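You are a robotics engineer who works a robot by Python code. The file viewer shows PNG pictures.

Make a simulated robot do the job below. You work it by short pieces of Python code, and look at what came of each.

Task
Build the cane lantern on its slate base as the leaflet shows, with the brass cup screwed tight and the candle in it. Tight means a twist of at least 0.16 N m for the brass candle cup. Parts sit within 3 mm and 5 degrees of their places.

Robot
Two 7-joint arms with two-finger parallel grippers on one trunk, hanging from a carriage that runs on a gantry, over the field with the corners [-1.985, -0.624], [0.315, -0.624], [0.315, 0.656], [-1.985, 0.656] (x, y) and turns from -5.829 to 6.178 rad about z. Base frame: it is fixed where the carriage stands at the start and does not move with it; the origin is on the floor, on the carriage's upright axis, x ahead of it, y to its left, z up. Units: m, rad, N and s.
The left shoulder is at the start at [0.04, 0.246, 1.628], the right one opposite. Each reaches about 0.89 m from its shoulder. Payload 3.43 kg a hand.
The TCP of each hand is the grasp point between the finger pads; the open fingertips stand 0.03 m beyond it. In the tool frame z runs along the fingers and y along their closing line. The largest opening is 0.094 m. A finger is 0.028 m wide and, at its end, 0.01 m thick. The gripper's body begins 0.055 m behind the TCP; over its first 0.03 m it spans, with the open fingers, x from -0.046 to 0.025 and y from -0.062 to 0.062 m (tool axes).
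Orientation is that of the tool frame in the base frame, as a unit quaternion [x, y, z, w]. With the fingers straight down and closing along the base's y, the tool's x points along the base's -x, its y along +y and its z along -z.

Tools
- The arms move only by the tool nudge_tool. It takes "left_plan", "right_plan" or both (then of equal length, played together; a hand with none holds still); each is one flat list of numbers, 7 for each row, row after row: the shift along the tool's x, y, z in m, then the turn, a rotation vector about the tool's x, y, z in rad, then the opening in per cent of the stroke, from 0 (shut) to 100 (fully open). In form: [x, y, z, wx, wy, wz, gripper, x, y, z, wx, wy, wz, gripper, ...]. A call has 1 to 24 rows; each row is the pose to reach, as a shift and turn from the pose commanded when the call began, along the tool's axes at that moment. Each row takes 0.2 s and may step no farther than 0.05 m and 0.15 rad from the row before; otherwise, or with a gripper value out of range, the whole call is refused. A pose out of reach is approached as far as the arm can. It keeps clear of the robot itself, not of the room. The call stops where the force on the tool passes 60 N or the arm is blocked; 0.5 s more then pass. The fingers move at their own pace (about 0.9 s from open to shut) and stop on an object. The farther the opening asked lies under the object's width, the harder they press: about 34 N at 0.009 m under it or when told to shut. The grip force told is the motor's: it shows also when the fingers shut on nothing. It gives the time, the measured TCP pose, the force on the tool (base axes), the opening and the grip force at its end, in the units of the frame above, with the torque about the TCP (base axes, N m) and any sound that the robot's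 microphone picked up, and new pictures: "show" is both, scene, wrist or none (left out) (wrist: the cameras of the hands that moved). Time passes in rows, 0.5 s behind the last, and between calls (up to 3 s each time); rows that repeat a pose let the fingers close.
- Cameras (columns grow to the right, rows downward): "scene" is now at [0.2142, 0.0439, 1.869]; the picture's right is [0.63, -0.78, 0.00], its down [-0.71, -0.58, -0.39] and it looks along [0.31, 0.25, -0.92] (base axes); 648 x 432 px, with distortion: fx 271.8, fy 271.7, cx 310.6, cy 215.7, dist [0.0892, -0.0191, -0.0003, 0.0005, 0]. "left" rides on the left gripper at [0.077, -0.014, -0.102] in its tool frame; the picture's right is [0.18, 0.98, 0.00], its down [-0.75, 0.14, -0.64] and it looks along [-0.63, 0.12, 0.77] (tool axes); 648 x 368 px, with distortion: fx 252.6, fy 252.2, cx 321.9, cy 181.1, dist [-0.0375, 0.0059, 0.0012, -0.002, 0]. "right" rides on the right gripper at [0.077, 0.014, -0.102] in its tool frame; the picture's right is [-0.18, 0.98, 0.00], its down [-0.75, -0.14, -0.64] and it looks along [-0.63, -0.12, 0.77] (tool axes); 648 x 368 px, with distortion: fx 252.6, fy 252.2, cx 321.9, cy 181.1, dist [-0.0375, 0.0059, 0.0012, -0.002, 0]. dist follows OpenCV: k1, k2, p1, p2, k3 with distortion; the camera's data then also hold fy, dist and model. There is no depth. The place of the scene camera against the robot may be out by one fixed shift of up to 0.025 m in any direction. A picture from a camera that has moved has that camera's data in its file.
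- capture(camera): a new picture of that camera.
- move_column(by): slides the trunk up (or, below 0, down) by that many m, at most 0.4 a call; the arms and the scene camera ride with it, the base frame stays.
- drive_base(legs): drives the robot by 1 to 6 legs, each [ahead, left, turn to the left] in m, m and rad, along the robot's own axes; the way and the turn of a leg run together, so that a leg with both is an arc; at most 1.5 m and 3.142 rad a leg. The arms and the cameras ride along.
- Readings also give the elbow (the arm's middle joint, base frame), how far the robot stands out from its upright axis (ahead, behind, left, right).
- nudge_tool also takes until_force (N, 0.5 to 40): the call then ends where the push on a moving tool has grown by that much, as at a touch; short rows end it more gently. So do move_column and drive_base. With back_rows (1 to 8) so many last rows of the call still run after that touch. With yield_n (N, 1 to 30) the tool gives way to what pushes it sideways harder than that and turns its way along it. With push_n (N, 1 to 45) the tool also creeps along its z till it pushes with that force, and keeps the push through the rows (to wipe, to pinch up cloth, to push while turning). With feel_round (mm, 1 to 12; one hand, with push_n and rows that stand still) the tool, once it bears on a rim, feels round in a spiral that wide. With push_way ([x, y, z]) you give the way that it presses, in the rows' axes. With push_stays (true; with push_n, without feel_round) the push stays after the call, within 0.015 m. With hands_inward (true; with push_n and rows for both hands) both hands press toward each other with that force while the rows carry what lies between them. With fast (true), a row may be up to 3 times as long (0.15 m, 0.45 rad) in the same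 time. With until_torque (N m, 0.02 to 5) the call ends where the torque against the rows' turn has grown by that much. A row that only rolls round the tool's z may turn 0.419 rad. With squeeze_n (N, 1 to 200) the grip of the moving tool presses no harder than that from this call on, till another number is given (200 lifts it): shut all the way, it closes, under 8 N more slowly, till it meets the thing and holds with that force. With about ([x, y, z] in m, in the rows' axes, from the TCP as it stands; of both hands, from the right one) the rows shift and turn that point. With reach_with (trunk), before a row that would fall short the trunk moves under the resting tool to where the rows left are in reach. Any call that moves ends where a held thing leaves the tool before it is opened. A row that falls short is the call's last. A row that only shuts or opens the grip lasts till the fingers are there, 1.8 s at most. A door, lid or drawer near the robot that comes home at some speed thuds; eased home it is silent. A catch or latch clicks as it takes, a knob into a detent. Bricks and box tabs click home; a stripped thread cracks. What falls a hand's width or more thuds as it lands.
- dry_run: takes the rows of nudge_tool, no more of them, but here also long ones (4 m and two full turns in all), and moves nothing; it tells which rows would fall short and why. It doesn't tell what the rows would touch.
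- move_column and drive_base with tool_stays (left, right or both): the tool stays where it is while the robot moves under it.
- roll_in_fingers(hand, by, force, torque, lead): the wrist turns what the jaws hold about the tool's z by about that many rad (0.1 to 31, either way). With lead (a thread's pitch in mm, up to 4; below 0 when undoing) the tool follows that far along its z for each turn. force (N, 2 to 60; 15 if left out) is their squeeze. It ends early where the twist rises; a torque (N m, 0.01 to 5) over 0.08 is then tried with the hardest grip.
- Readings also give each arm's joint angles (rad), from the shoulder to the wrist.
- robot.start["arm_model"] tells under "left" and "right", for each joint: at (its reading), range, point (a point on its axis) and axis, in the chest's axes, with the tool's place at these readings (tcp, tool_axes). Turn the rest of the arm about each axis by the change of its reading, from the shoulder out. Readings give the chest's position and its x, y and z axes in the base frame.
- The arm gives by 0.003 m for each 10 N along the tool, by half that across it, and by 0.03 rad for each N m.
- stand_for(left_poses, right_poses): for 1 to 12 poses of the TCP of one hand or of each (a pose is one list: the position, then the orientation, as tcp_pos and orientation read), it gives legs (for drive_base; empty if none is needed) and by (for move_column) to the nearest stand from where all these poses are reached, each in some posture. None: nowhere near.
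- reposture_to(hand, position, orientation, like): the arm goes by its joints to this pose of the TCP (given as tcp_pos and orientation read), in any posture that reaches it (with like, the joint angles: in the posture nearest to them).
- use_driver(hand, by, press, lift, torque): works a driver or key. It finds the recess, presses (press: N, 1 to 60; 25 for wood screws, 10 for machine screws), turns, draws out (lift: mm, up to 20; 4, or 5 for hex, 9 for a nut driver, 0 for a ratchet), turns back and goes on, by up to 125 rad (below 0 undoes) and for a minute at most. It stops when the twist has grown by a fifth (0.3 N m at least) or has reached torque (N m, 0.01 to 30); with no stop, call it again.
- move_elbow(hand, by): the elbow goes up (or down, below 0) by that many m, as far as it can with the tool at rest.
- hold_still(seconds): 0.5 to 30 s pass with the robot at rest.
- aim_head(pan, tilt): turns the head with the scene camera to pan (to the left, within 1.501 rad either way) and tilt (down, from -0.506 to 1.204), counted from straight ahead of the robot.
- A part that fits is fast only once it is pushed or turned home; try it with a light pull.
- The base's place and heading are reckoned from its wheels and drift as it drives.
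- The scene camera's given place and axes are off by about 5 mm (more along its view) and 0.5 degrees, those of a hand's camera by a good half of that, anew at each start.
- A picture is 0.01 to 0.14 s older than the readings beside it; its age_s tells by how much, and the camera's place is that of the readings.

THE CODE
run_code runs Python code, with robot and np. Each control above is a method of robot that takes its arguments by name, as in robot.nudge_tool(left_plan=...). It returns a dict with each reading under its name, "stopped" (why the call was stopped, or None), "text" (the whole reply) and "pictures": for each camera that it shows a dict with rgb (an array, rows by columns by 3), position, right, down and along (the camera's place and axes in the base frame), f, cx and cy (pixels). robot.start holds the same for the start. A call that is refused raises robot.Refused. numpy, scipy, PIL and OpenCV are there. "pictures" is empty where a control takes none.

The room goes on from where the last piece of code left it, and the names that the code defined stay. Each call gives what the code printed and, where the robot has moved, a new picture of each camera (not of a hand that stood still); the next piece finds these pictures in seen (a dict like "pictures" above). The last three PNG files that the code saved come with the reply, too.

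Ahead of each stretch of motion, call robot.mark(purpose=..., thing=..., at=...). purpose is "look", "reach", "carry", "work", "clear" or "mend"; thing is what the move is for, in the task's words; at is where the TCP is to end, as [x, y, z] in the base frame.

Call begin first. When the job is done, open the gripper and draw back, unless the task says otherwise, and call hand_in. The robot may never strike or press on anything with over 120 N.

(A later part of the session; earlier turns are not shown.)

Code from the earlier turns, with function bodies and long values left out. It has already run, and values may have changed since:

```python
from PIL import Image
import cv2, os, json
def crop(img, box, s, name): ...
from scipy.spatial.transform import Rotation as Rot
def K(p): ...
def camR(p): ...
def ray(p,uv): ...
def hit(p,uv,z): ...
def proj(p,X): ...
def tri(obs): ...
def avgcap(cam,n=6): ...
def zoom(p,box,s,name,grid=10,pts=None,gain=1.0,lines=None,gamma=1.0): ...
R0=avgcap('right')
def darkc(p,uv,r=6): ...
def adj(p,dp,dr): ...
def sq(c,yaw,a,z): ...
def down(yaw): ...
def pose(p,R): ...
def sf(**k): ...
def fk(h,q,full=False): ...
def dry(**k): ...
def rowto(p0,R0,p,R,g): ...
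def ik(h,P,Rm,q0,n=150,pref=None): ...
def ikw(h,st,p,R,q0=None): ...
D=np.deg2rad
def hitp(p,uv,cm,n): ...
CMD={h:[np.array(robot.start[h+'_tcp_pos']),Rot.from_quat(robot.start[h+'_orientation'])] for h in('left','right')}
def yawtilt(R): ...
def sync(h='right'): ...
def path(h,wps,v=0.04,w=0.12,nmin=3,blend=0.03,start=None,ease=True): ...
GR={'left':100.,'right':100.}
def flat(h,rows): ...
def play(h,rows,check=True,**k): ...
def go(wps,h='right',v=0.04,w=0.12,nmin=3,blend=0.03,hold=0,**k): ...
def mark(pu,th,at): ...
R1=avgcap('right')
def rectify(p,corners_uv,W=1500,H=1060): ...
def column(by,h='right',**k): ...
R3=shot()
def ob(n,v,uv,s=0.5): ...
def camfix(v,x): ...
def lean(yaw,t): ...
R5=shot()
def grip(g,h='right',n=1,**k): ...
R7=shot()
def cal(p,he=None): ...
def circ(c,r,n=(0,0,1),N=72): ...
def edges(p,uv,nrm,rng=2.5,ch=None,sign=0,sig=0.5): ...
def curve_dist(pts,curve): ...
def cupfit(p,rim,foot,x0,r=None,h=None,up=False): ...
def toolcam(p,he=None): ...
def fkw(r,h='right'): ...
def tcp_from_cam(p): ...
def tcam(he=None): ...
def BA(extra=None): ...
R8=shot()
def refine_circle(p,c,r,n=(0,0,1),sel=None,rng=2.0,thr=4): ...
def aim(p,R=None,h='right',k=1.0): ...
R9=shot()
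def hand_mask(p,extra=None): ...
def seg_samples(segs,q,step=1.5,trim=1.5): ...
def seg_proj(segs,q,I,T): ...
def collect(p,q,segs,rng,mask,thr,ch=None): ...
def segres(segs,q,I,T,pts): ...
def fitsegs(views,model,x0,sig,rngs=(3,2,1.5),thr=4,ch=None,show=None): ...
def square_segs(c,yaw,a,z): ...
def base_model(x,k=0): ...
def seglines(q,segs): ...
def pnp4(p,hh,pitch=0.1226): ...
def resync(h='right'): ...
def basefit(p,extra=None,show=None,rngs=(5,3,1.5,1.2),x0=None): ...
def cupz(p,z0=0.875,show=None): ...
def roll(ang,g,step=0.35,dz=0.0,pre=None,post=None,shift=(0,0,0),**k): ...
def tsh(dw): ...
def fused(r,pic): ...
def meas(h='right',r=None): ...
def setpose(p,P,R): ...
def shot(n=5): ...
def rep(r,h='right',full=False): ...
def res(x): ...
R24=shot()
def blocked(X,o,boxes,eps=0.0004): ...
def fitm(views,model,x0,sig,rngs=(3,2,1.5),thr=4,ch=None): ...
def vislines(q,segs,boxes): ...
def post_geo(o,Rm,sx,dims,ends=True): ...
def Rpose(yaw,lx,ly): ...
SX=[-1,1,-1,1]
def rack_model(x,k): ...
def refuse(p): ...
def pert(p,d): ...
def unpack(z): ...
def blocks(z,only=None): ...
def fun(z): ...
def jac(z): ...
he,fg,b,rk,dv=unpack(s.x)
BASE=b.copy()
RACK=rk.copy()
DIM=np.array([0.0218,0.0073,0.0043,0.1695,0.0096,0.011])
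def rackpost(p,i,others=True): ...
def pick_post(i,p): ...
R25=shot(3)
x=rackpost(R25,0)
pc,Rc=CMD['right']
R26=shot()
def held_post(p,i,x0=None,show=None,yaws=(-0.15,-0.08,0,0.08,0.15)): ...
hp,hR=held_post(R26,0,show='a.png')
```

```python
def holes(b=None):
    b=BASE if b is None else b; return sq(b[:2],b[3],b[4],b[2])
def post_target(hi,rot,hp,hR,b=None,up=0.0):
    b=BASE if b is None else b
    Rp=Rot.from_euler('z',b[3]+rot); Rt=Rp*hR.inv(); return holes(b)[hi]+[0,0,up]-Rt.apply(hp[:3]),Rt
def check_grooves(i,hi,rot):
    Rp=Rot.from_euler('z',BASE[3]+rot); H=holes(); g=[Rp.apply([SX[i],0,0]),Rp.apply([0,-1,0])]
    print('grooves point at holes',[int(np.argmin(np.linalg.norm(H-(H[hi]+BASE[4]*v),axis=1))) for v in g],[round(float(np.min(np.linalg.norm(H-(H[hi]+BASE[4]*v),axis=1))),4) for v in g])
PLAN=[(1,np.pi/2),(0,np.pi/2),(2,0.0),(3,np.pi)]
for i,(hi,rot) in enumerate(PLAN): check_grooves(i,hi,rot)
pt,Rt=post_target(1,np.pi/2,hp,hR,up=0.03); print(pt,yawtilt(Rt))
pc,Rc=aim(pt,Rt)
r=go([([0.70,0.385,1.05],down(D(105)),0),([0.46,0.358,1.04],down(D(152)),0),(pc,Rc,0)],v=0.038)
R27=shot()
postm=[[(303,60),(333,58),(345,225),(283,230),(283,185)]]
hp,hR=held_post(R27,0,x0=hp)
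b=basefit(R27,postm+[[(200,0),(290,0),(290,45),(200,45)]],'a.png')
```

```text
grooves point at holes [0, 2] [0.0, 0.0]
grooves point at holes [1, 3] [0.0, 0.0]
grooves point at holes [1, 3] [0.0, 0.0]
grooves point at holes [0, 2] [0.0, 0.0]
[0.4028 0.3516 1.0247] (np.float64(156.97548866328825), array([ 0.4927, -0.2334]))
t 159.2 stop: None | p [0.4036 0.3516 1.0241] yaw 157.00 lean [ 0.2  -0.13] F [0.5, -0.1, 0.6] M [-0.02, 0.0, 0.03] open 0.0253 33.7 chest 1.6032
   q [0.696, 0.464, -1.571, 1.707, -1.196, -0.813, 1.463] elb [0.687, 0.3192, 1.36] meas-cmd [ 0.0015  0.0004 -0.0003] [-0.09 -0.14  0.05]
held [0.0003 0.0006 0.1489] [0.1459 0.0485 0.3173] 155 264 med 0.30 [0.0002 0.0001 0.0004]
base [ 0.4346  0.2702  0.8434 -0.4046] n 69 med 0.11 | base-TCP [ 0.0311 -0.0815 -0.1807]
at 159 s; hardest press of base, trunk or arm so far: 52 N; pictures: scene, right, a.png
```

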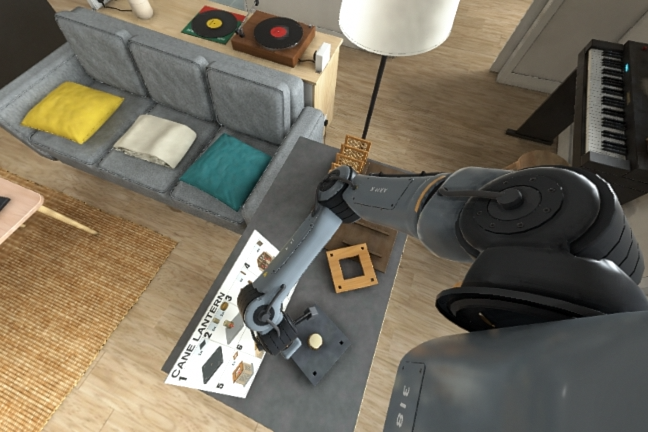

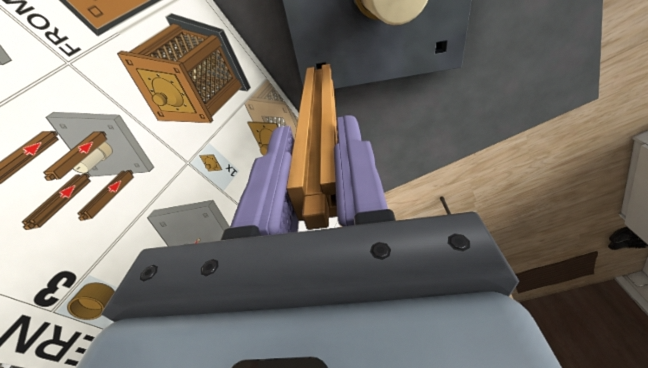

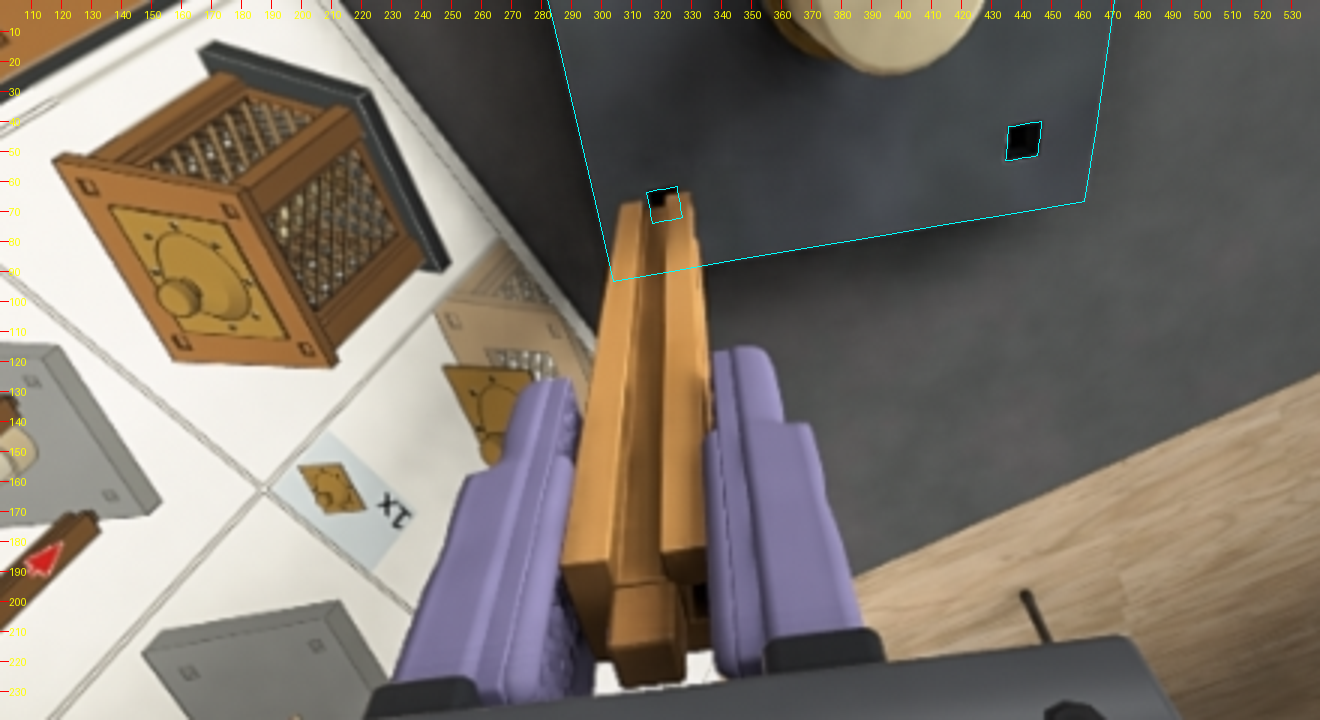

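```python
hp0,hR0=held_post(R26,0,x0=[0,0,.15,0,0,.008])
Rt0=(down(np.pi/2).inv()).as_matrix()
def postlines(hp,i): return vislines(tcam(),*post_geo(hp[:3],Rt0@Rpose(*hp[3:]),SX[i],DIM))
def side(ims,name):
    W=Image.new('RGB',(sum(m.width for m in ims),max(m.height for m in ims))); x_=0
    for m in ims: W.paste(m,(x_,0)); x_+=m.width
    W.save(name)
    if os.path.exists('t.png'): os.remove('t.png')
side([zoom(R26,(295,50,345,130),10,'t.png',gamma=.7,lines=postlines(hp0,0)),zoom(R27,(295,50,345,130),10,'t.png',gamma=.6,lines=postlines(hp0,0)+seglines(cal(R27),base_model(b))),zoom(R27,(295,50,345,130),10,'t.png',gamma=.6)],'a.png')
P,R=R27['tcp']; print('hole-foot',holes(b)[1]-(P+R.apply(hp0[:3])),'post in world',np.degrees((R*hR0).as_euler('zyx')))
```

```text
held [ 0.0003 -0.0011  0.1527] [-5.346   0.1063  1.5767] 199 314 med 0.27 [0.0002 0.0001 0.0003]
hole-foot [-0.0016 -0.0016 -0.028 ] post in world [61.6493 -1.2091 -0.5863]
at 159 s; hardest press of base, trunk or arm so far: 52 N; pictures: a.png
```

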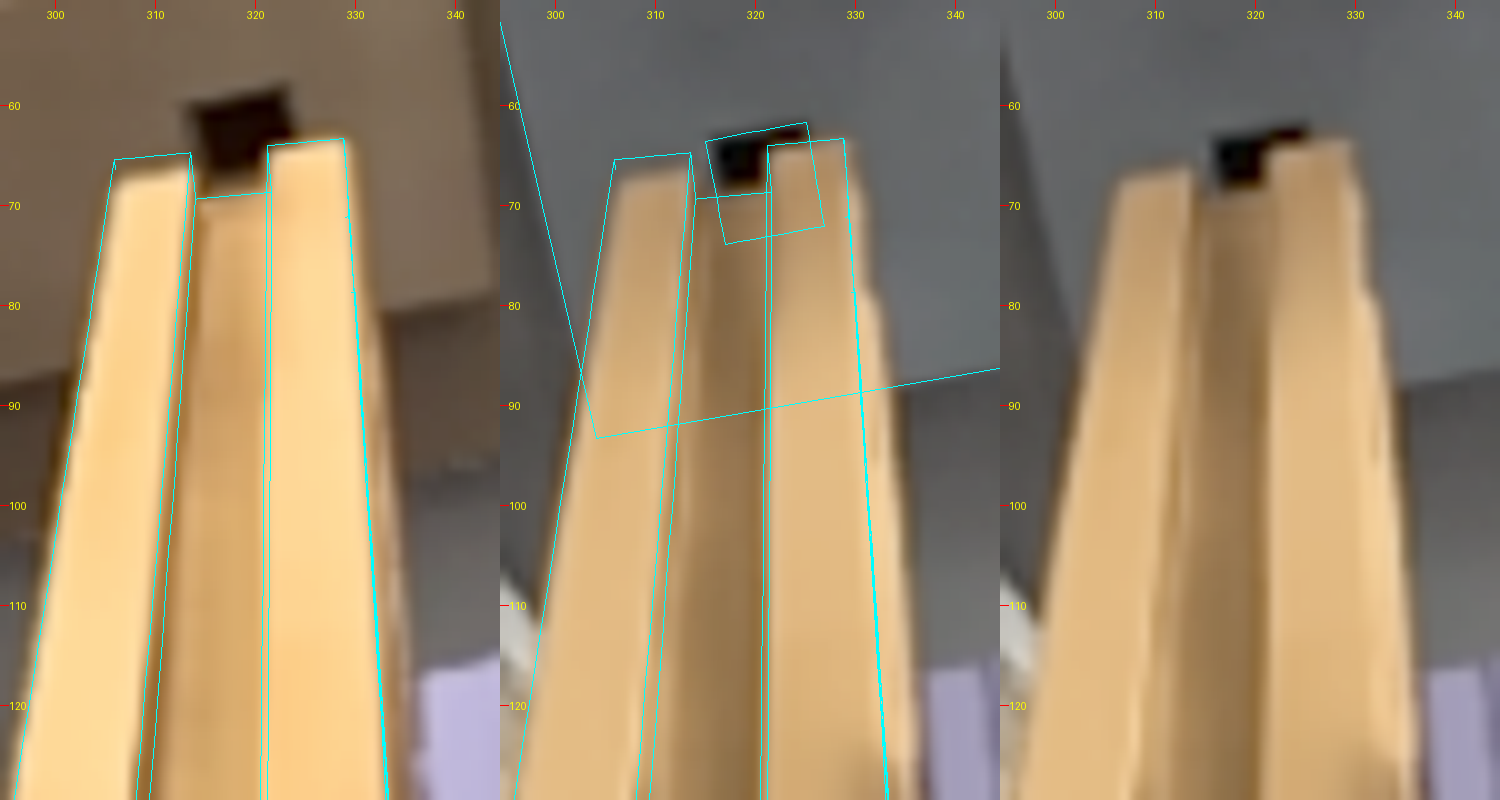

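```python
def held_post(p,i,x0,show=None,rngs=(1.5,1.2,1.0)):
    def model(x,k): return post_geo(x[:3],Rt0@Rpose(0.0,x[4],x[5]),SX[i],DIM)
    q=tcam(); x,inf=fitm([(p,q,hand_mask(p))],model,x0,[.002,.002,.002,1e-4,.01,.01],rngs=rngs,thr=8); x[3]=0
    print('held',x[:3],np.degrees(x[3:]),(np.abs(inf['rr'])<0.4).sum(),inf['n'],'med %.2f'%inf['med'])
    if show: zoom(p,(260,45,380,235),6,show,lines=vislines(q,*model(x,0)))
    return x,Rot.from_matrix(Rt0@Rpose(*x[3:]))
for p in (R25,R26,R27): hp,hR=held_post(p,0,[0,0,.1495,0,0,.006])
def basefit2(p,extra=None,x0=None,show=None,rngs=(3,2,1.5,1.2),thr=2.0):
    x,inf=fitsegs([(p,cal(p),hand_mask(p,extra))],base_model,BASE if x0 is None else x0,[.003,.003,.0006,.002,1e-6,.0001,.0003],rngs=rngs,thr=thr)
    print('base',x[:4],'n',inf['n'],'med %.2f'%inf['med'],inf['sd'][:3])
    if show: zoom(p,(160,0,500,200),4,show,lines=seglines(cal(p),base_model(x)),gamma=.7)
    return x
postm=[[(306,69),(329,66),(345,225),(283,230),(283,185)]]
b=basefit2(R27,postm)
P,R=R27['tcp']; print('hole-foot',holes(b)[1]-(P+R.apply(hp[:3])),'post in world',np.degrees((R*hR).as_euler('zyx')))
side([zoom(R27,(295,50,345,130),10,'t.png',gamma=.6,lines=postlines(hp,0)+seglines(cal(R27),base_model(b))),zoom(R27,(280,150,350,230),10,'t.png',gamma=.6,lines=postlines(hp,0))],'a.png')
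```

```text
held [-0.0001 -0.0001  0.1494] [ 0.     -0.0208  0.4004] 252 329 med 0.16
held [0.0001 0.0002 0.1495] [0.     0.0376 0.4476] 221 286 med 0.19
held [0.     0.0006 0.15  ] [0.     0.1705 0.4834] 171 256 med 0.27
base [ 0.4347  0.2701  0.8435 -0.4051] n 87 med 0.10 [0.0001 0.0001 0.0004]
hole-foot [-0.0006 -0.0002 -0.0306] post in world [67.0016 -0.1776 -0.2182]
at 159 s; hardest press of base, trunk or arm so far: 52 N; pictures: a.png
```

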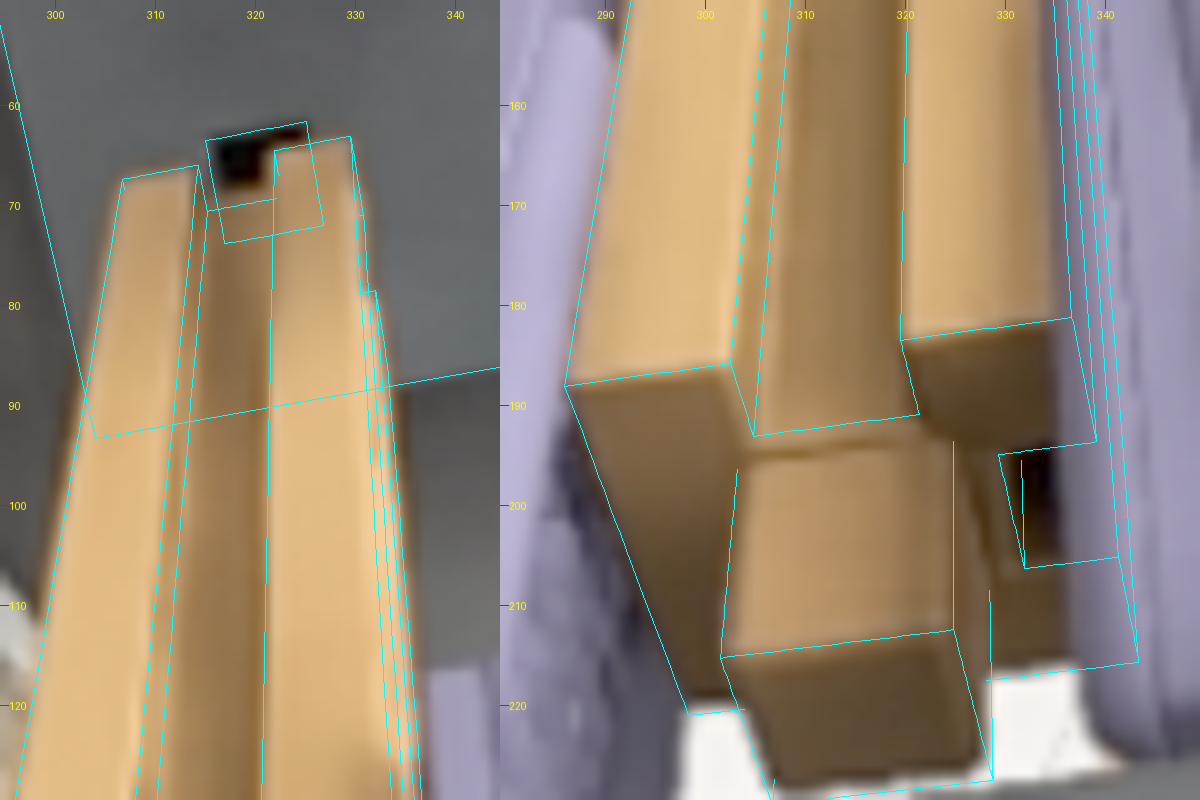

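```python
hp=np.array([0,0.0002,0.1497,0,0.001,0.008]); hR=Rot.from_matrix(Rt0@Rpose(*hp[3:]))
def lower(d,depth,first=0.004,step=0.002,**k):
    pc,Rc=CMD['right']; d=np.array([d[0],d[1],0.])
    zs=[first*0.4,first]+list(np.arange(first+step,depth+1e-6,step))
    return play('right',[(pc+d+[0,0,-z],Rc,GR['right']) for z in zs],**k)
def post_state(p,hi):
    b=basefit2(p,postm); P,R=p['tcp']; e=holes(b)[hi]-(P+R.apply(hp[:3])); print('hole-foot',e); return b,e
d=holes(b)[1]-(P+R.apply(hp[:3])); print(d)
r=lower(d,0.034,first=0.008,until_force=6)
R28=shot(); b,e=post_state(R28,1)
zoom(R28,(270,40,370,130),10,'a.png',gamma=.6,lines=postlines(hp,0)+seglines(cal(R28),base_model(b)))
```

```text
[-0.0007 -0.0005 -0.0309]
t 162.7 stop: stopped in row 15 (right hand): the force on the tool changed by as much as was asked; the commanded pose now lies on the row's line, as far along as the tool got | p [0.4027 0.3514 0.9955] yaw 156.94 lean [ 0.2  -0.06] F [-0.5, -0.3, 0.7] M [-0.03, 0.0, 0.03] open 0.0253 34.4 chest 1.6031
   q [0.668, 0.45, -1.597, 1.623, -1.082, -0.81, 1.356] elb [0.6837, 0.3104, 1.3533] meas-cmd [0.0014 0.0007 0.0051] [-0.16 -0.14 -0.02]
base [ 0.4344  0.2709  0.8433 -0.405 ] n 87 med 0.10 [0.0001 0.0001 0.0004]
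hole-foot [-0.0001  0.0006 -0.0025]
at 163 s; hardest press of base, trunk or arm so far: 52 N; pictures: scene, right, a.png
```

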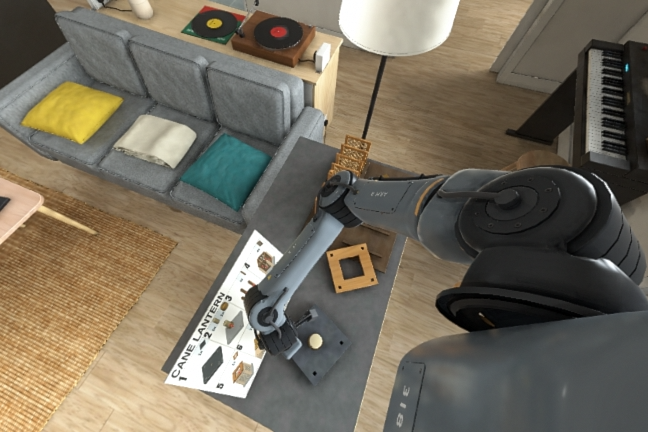

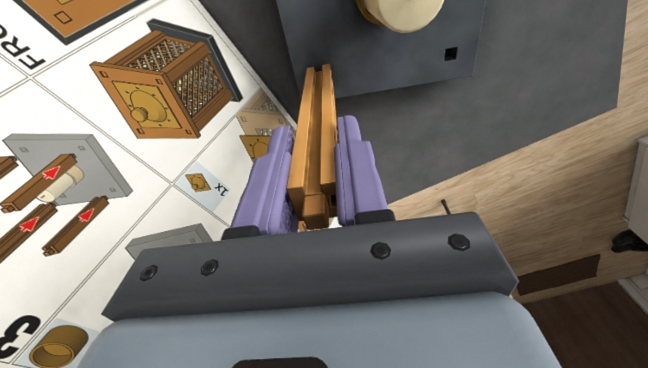

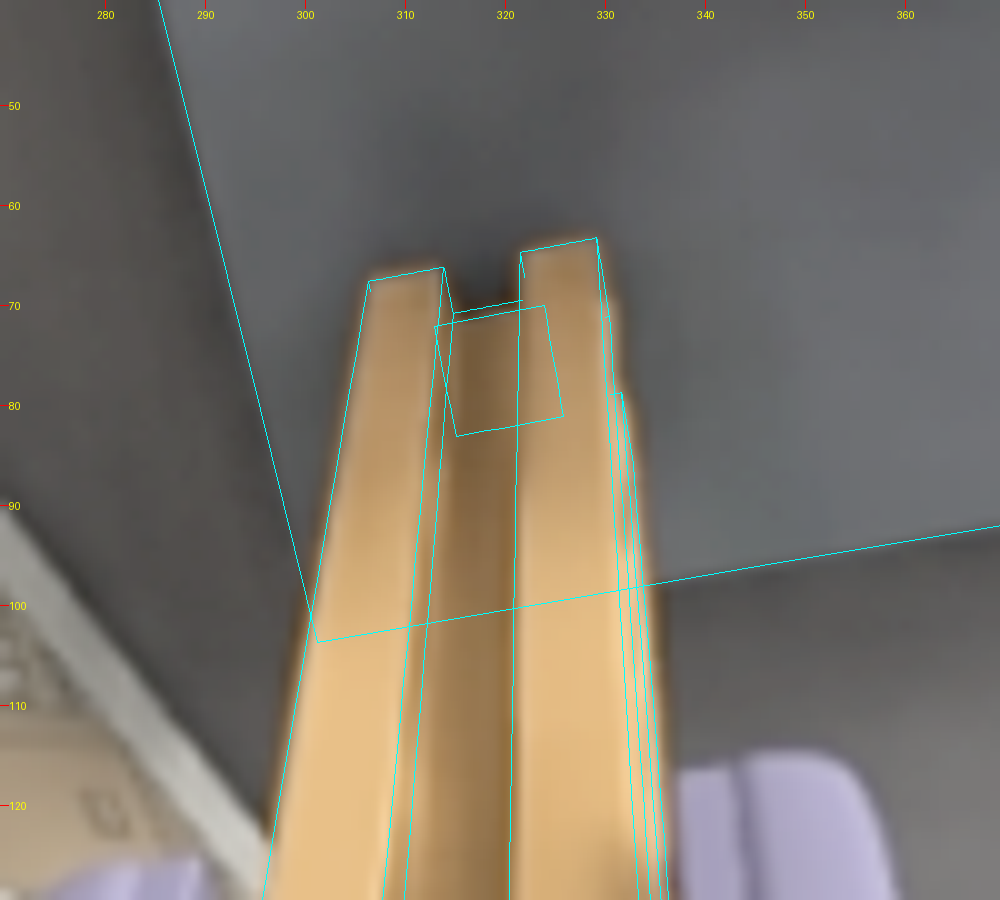

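```python
mark('work','post 1',meas()[0]-[0,0,0.002])
def press(n,rows=7,**k):
    r=robot.nudge_tool(right_plan=[0.,0,0,0,0,0,GR['right']]*rows,push_n=n,**k); rep(r); resync(); return r
r=press(25)
R29=shot(); b,e=post_state(R29,1); held_post(R29,0,hp)
```

```text
t 164.5 stop: None | p [0.4012 0.3529 0.9955] yaw 157.32 lean [ 0.67 -0.1 ] F [0.8, -1.15, 21.32] M [-0.08, 0.11, 0.01] open 0.0253 34.4 chest 1.6033
   q [0.667, 0.449, -1.595, 1.62, -1.07, -0.805, 1.339] elb [0.6835, 0.3138, 1.3524] meas-cmd [-0.0015  0.0015  0.    ] [0.05 0.47 0.38]
base [ 0.4348  0.2703  0.8438 -0.4039] n 85 med 0.12 [0.0001 0.0001 0.0004]
hole-foot [ 0.0028 -0.0016 -0.002 ]
held [0.0037 0.0016 0.1486] [0.     0.3374 1.6174] 170 255 med 0.27
at 164 s; hardest press of base, trunk or arm so far: 52 N; pictures: scene
```

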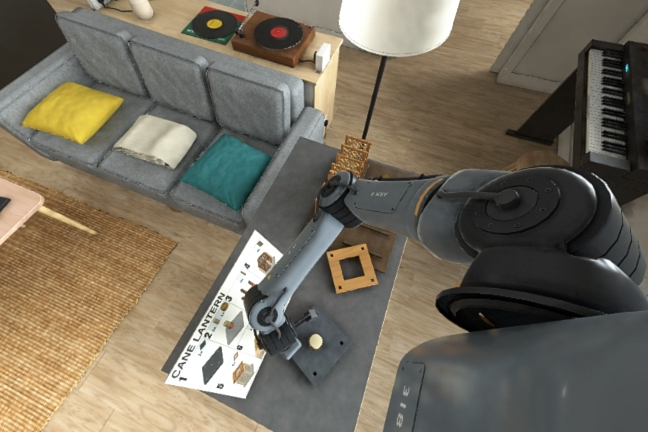

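```python
pc,Rc=CMD['right']
# ease back to the unloaded pose, then pull lightly
p28,R28r=R28['tcp']
r=play('right',[(p28+[0,0,0.001],R28r,0),(p28+[0,0,0.002],R28r,0),(p28+[0,0,0.003],R28r,0)]+[(p28+[0,0,0.003],R28r,0)]*3,check=False)
R30=shot(); b,e=post_state(R30,1); held_post(R30,0,[0.002,0.001,.149,0,0,.02],rngs=(2,1.5,1.2,1))
zoom(R30,(270,40,370,130),10,'a.png',gamma=.6)
```

```text
t 165.7 stop: None | p [0.4024 0.3521 0.9956] yaw 156.78 lean [ 0.87 -0.56] F [-1.43, 0.4, 14.59] M [0.14, 0.32, 0.04] open 0.0253 34.1 chest 1.6032
   q [0.663, 0.459, -1.597, 1.63, -1.056, -0.813, 1.339] elb [0.6877, 0.3123, 1.3534] meas-cmd [-0.0003  0.0007 -0.0029] [ 0.5   0.67 -0.16]
base [ 0.435   0.2709  0.8438 -0.4039] n 84 med 0.12 [0.0001 0.0001 0.0004]
hole-foot [ 0.0025 -0.0014 -0.0022]
held [0.0039 0.0015 0.1464] [0.     0.0668 1.0835] 163 273 med 0.34
at 166 s; hardest press of base, trunk or arm so far: 52 N; pictures: scene, a.png
```

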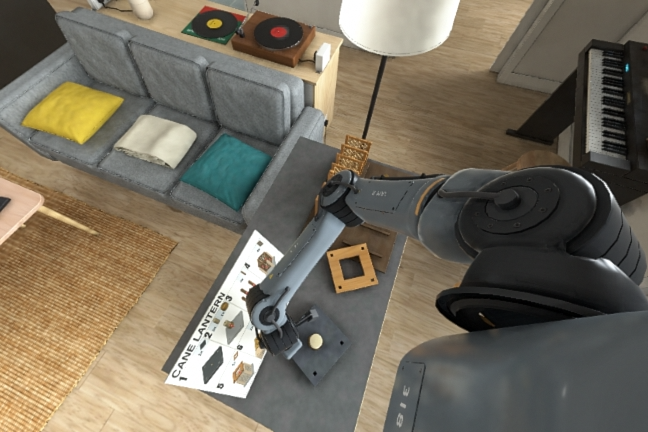

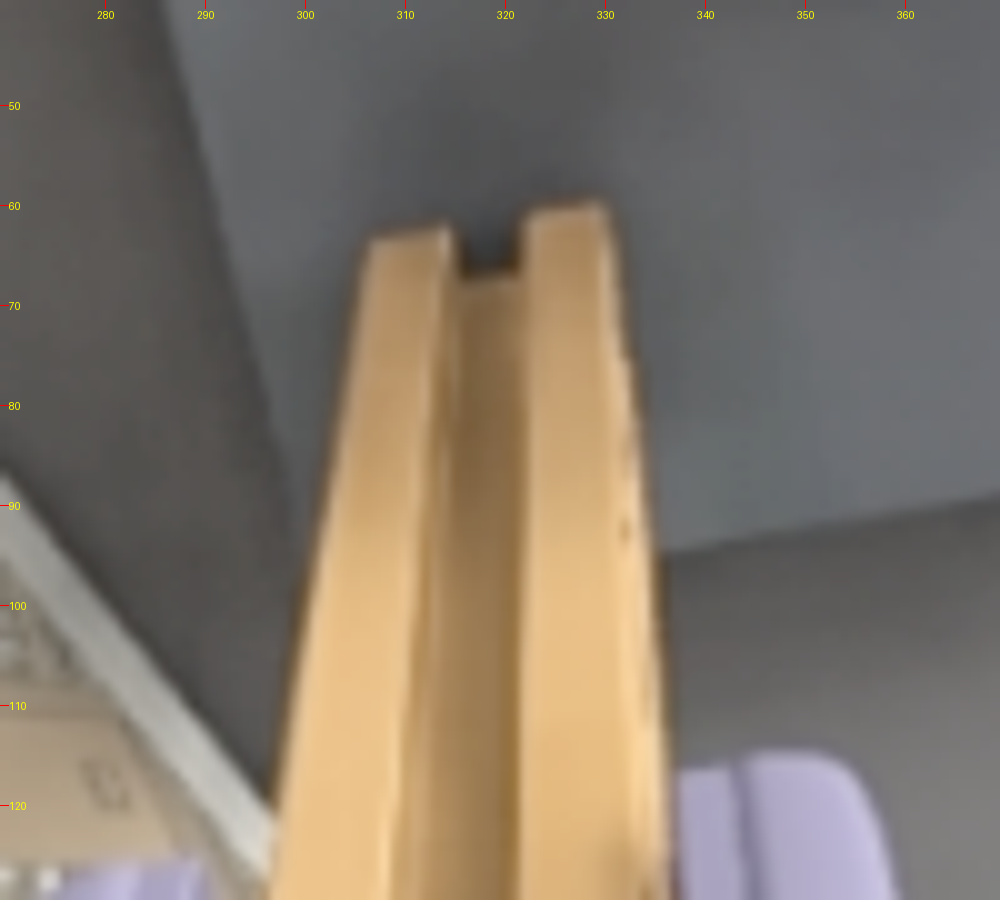

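```python
pc,Rc=CMD['right']
r=play('right',[(pc+[0,0,z],Rc,0) for z in (0.003,0.006,0.008,0.009,0.009,0.009,0.009)],check=False)
R31=shot(); b,e=post_state(R31,1); h_,hR_=held_post(R31,0,[0.002,0.001,.149,0,0,.02],rngs=(2,1.5,1.2,1))
print('post in world',np.degrees((R31['tcp'][1]*hR_).as_euler('zyx')))
side([zoom(p,(280,45,360,235),6,'t.png',gamma=.7) for p in (R28,R30,R31)],'a.png')
```

```text
t 167.2 stop: None | p [0.403  0.349  0.9992] yaw 156.64 lean [ 0.15 -0.46] F [-0.92, 1.7, -1.48] M [0.24, 0.13, 0.02] open 0.0253 34.1 chest 1.6032
   q [0.661, 0.456, -1.592, 1.641, -1.087, -0.826, 1.367] elb [0.6838, 0.3114, 1.3539] meas-cmd [ 0.0003 -0.0024 -0.0083] [ 0.4  -0.05 -0.3 ]
base [ 0.4342  0.2698  0.8442 -0.4051] n 85 med 0.11 [0.0001 0.0001 0.0004]
hole-foot [-0.0008  0.0008 -0.0053]
held [0.0004 0.0008 0.147 ] [ 0.     -0.1855 -0.0001] 175 271 med 0.30
post in world [66.6353  0.0806  0.6271]
at 167 s; hardest press of base, trunk or arm so far: 52 N; pictures: scene, right, a.png
```

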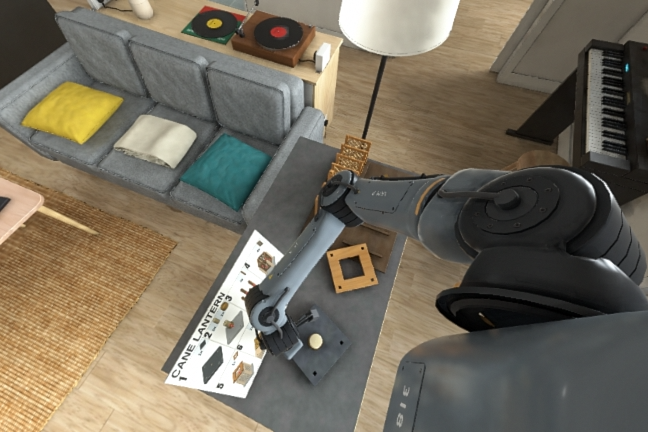

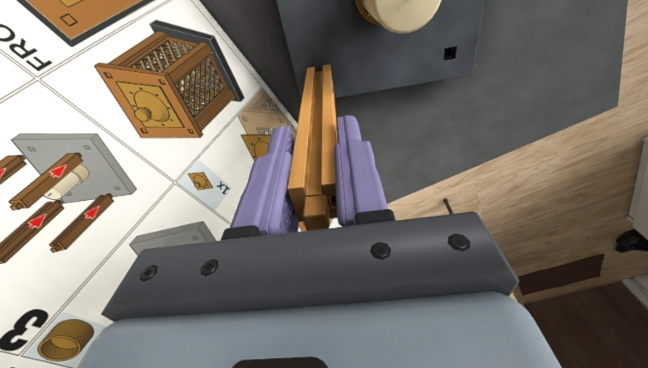

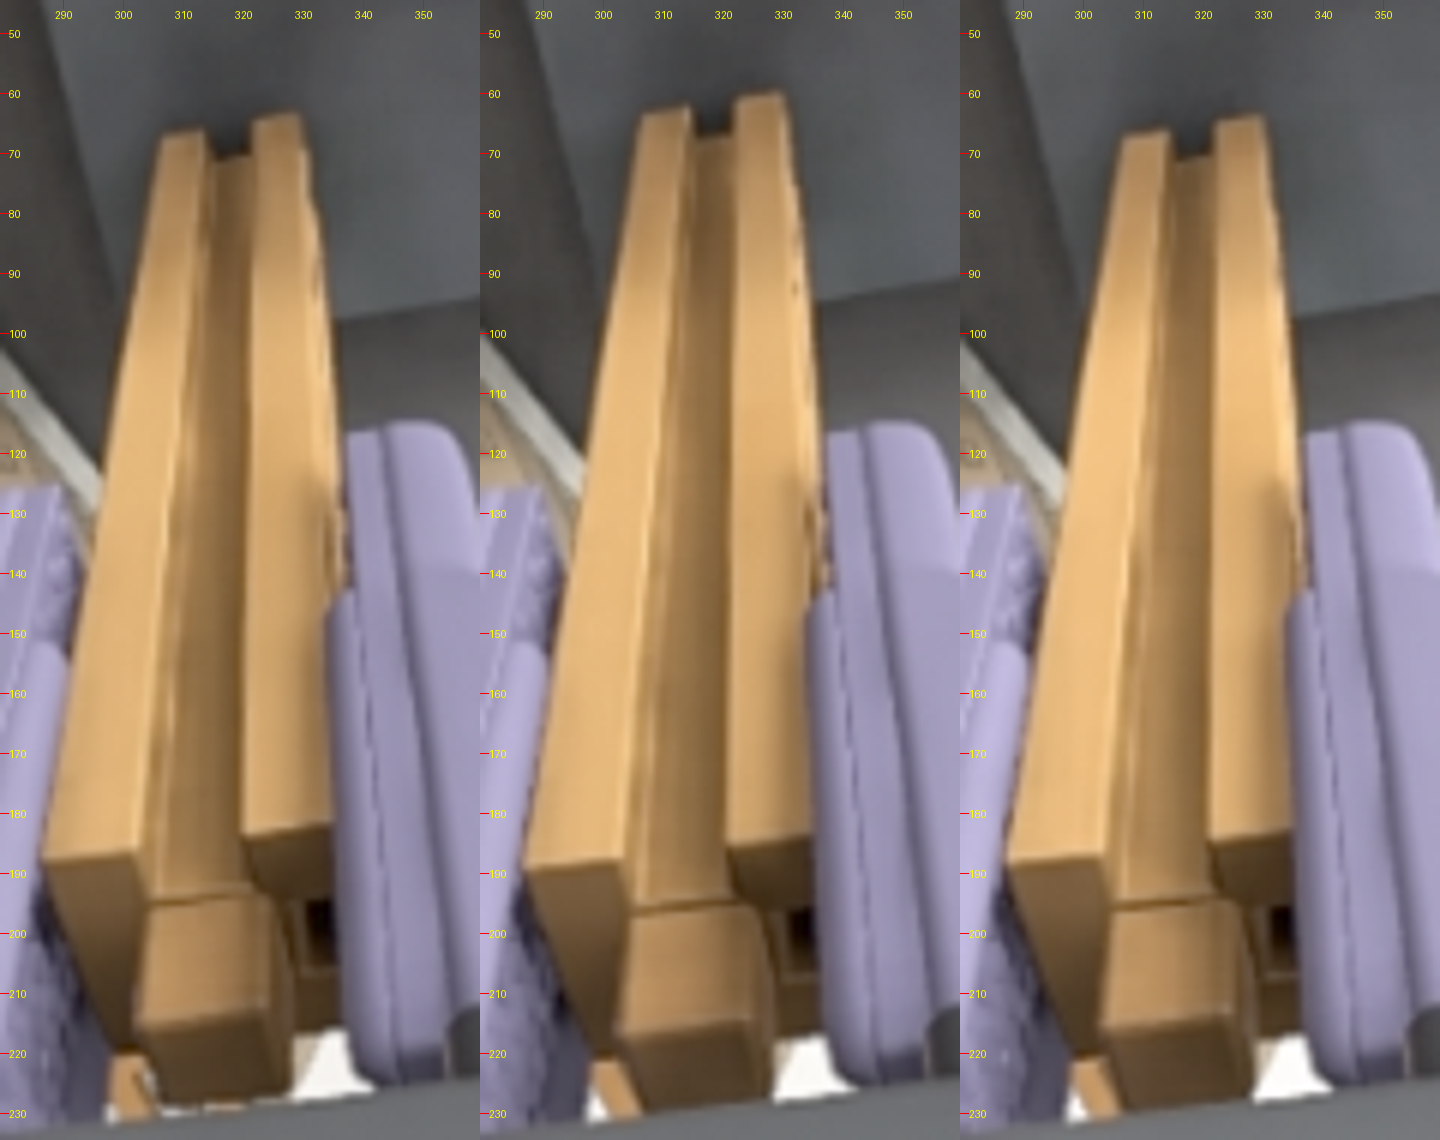

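```python
for p in (R5,R7,R8,R9): refuse(p)
side([zoom(R7,(400,40,648,200),4,'t.png',gamma=.6),zoom(R8,(440,0,600,180),4.5,'t.png',gamma=.6)],'a.png')
side([zoom(R5,(400,40,648,200),4,'t.png',gamma=.6),zoom(R26,(130,20,360,130),4,'t.png',gamma=.6)],'b.png')
side([zoom(R1,(480,120,648,235),5.5,'t.png',gamma=.7),zoom(R0,(420,0,580,90),6,'t.png',gamma=.7)],'c.png')
```

```text
at 167 s; hardest press of base, trunk or arm so far: 52 N; pictures: a.png, b.png, c.png
```

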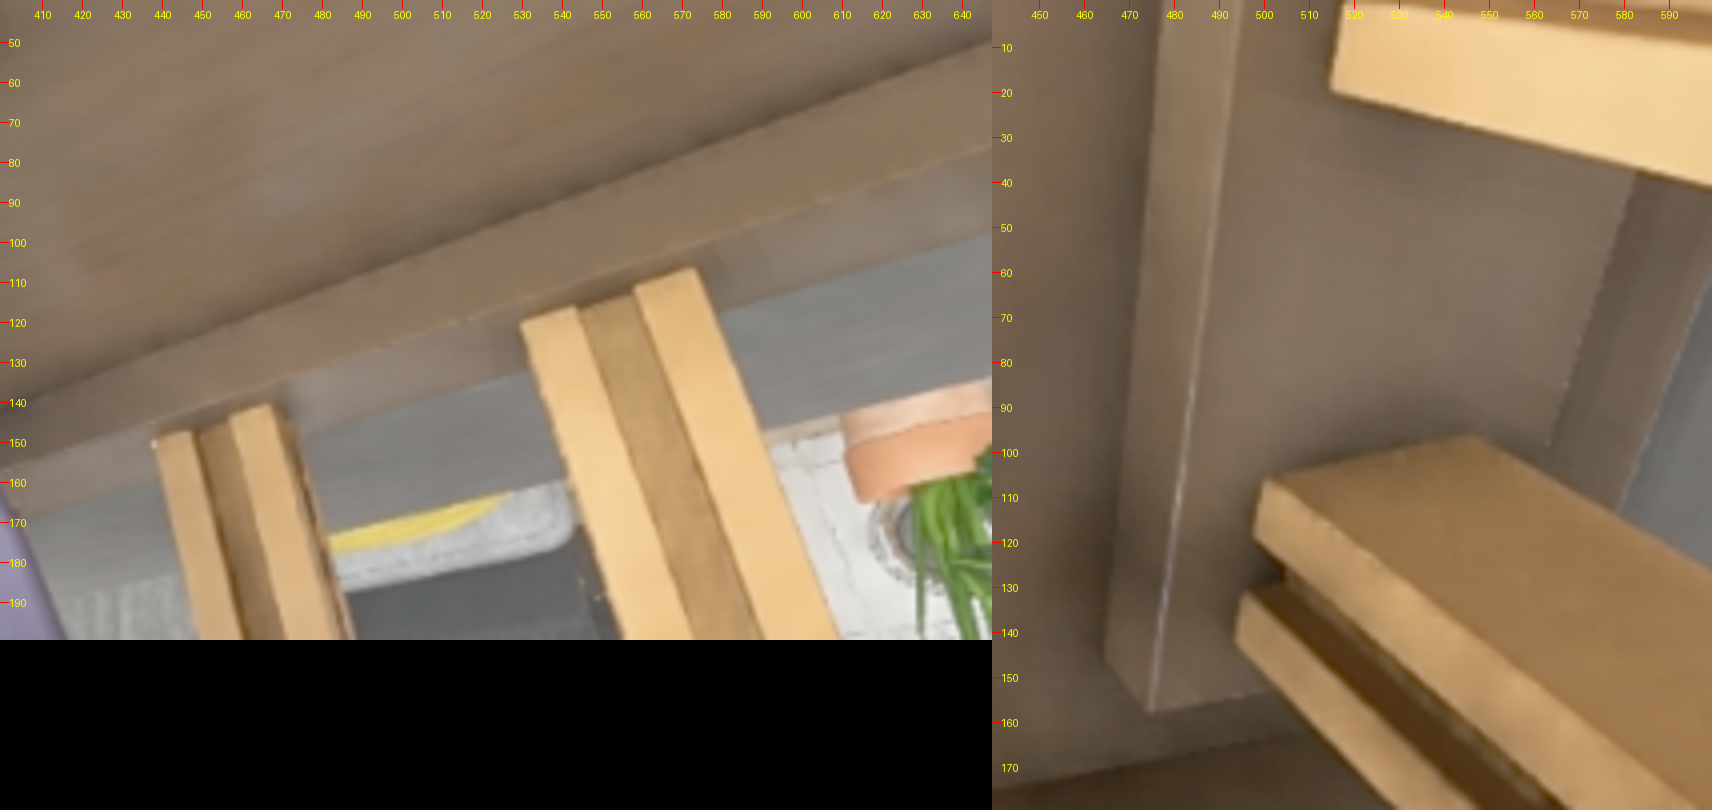

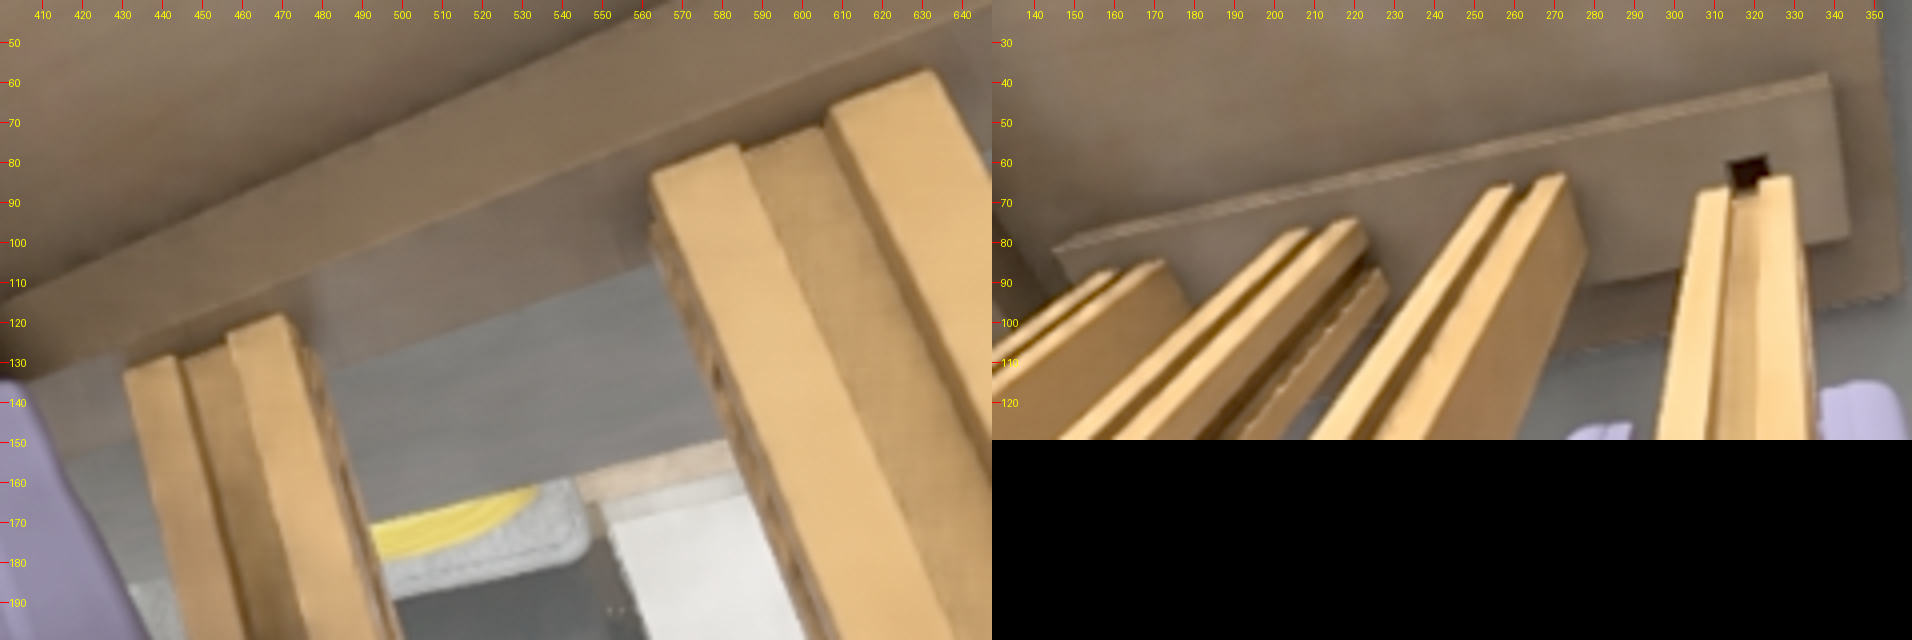

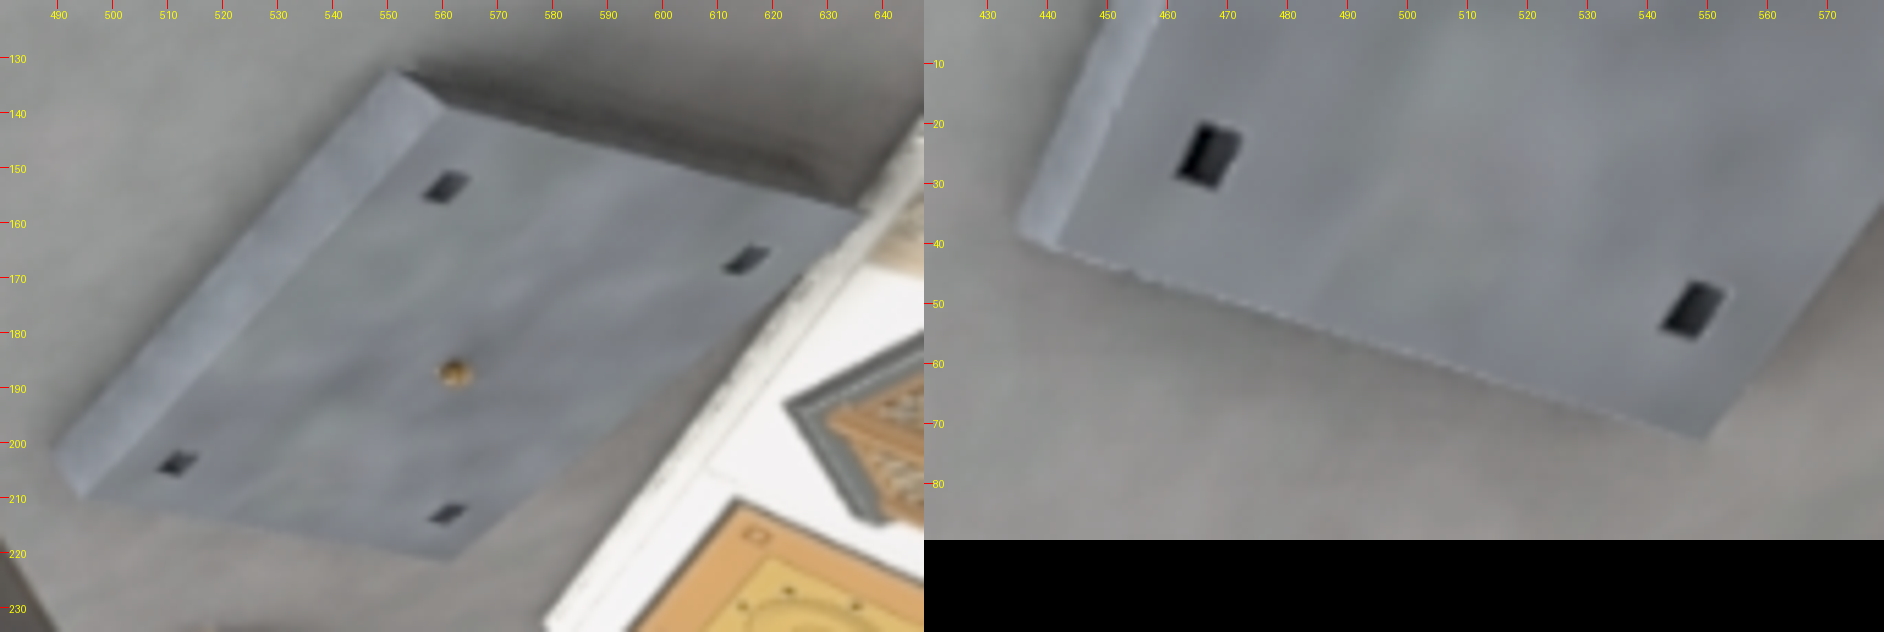

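```python
def hity(p,uv,y):
    d=ray(p,uv); o=np.array(p['position']); return o+d*(y-o[1])/d[1]
q=cal(R26); yf=hit(q,(338.5,37.5),0.843)[1],hit(q,(145,82),0.843)[1]; print(yf)
for nm,p,bot,top in (('R7',R7,[(560,84),(480,113.5)],[(570,100),(490,128)]),('R5',R5,[(520,62),(460,90.5)],[(540,83),(480,108)])):
    q=cal(p)
    for lab,uvs in (('bot',bot),('top',top)):
        uv=np.array(uvs,float); tg=uv[1]-uv[0]; tg/=np.linalg.norm(tg); nr=np.array([tg[1],-tg[0]])
        U=np.linspace(uv[0],uv[1],20); t,g=edges(p,U,np.tile(nr,(20,1)),4); U=U+t[:,None]*nr
        print(nm,lab,np.median([hity(q,u,np.mean(yf)-0.0002)[2] for u in U[g>0]]))
print('R7 post foot',hity(cal(R7),(573.5,106),0.4328-0.0109),hity(cal(R7),(529.5,120),0.4328-0.0109),'R5',hity(cal(R5),(633,56.5),0.4328-0.0109))
q=cal(R3); T=hit(q,(263.5,27.5),0.8447); 
d=ray(q,(269,23)); o=q['position']; t_=((T[:2]-o[:2])@d[:2])/(d[:2]@d[:2]); print('slate bottom',o+t_*d,T)
```

```text
(np.float64(0.41194161002664725), np.float64(0.4132534081314976))
R7 bot 0.8295564644156239
R7 top 0.8431634512392688
R5 bot 0.8294245844820693
R5 top 0.8429792390069833
R7 post foot [0.8425 0.4219 0.8431] [0.8643 0.4219 0.843 ] R5 [0.8423 0.4219 0.8431]
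slate bottom [0.4782 0.1602 0.8206] [0.4783 0.1599 0.8447]
at 167 s; hardest press of base, trunk or arm so far: 52 N; pictures: none, as the robot has not moved
```

```python
resync(); mark('carry','post 1',p28)
r=play('right',[(p28+[0,-0.0005,0.002],R28r,0),(p28+[0,-0.0003,0.0005],R28r,0),(p28+[0,0,-0.001],R28r,0),(p28+[0,0,-0.001],R28r,0)],check=False)
mark('clear','post 1',p28+[0,0,0.075])
r=grip(45)
R32=shot()
def stand_post(p,i,hi,rot,b,x0=(0,0,0,0),mask=None,show=None,rngs=(2,1.5,1.2,1)):
    def model(x,k): return post_geo(holes(b)[hi]+[x[0],x[1],x[4]],Rpose(b[3]+rot+x[5],x[2],x[3]),SX[i],DIM)
    q=cal(p); x,inf=fitm([(p,q,hand_mask(p,mask))],model,list(x0)+[0.001,0],[.0006,.0006,.015,.015,.001,.02],rngs=rngs,thr=8)
    print('standing post',i+1,'foot off',x[[0,1,4]],'lean',np.degrees(x[2:4]),'twist %.1f'%np.degrees(x[5]),(np.abs(inf['rr'])<0.4).sum(),inf['n'])
    if show: zoom(p,(260,45,380,235),6,show,lines=vislines(q,*model(x,0)))
    return x
b=basefit2(R32,postm); stand_post(R32,0,1,np.pi/2,b,show='a.png')
```

```text
t 168.1 stop: None | p [0.4031 0.3506 0.9958] yaw 156.72 lean [0.17 0.08] F [-0.3, -0.5, 4.6] M [0.06, 0.03, -0.01] open 0.0253 33.8 chest 1.6033
   q [0.661, 0.449, -1.59, 1.621, -1.086, -0.813, 1.356] elb [0.6842, 0.3155, 1.3542] meas-cmd [ 0.0004 -0.0008  0.0013] [-0.14 -0.03 -0.21]
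t 169.3 stop: None | p [0.4031 0.3504 0.9958] yaw 156.71 lean [0.14 0.03] F [-0.07, -0.24, 0.31] M [0.0, 0.0, 0.0] open 0.0424 0.0 chest 1.6032
   q [0.661, 0.449, -1.59, 1.621, -1.087, -0.813, 1.358] elb [0.6839, 0.3126, 1.3527] meas-cmd [ 0.0004 -0.001   0.0013] [-0.09 -0.07 -0.23]
base [ 0.4343  0.2699  0.8439 -0.4042] n 85 med 0.11 [0.0001 0.0001 0.0004]
standing post 1 foot off [ 0.0005 -0.0011  0.0029] lean [0.2403 0.1184] twist -1.7 227 319
at 170 s; hardest press of base, trunk or arm so far: 52 N; pictures: scene, right, a.png
```

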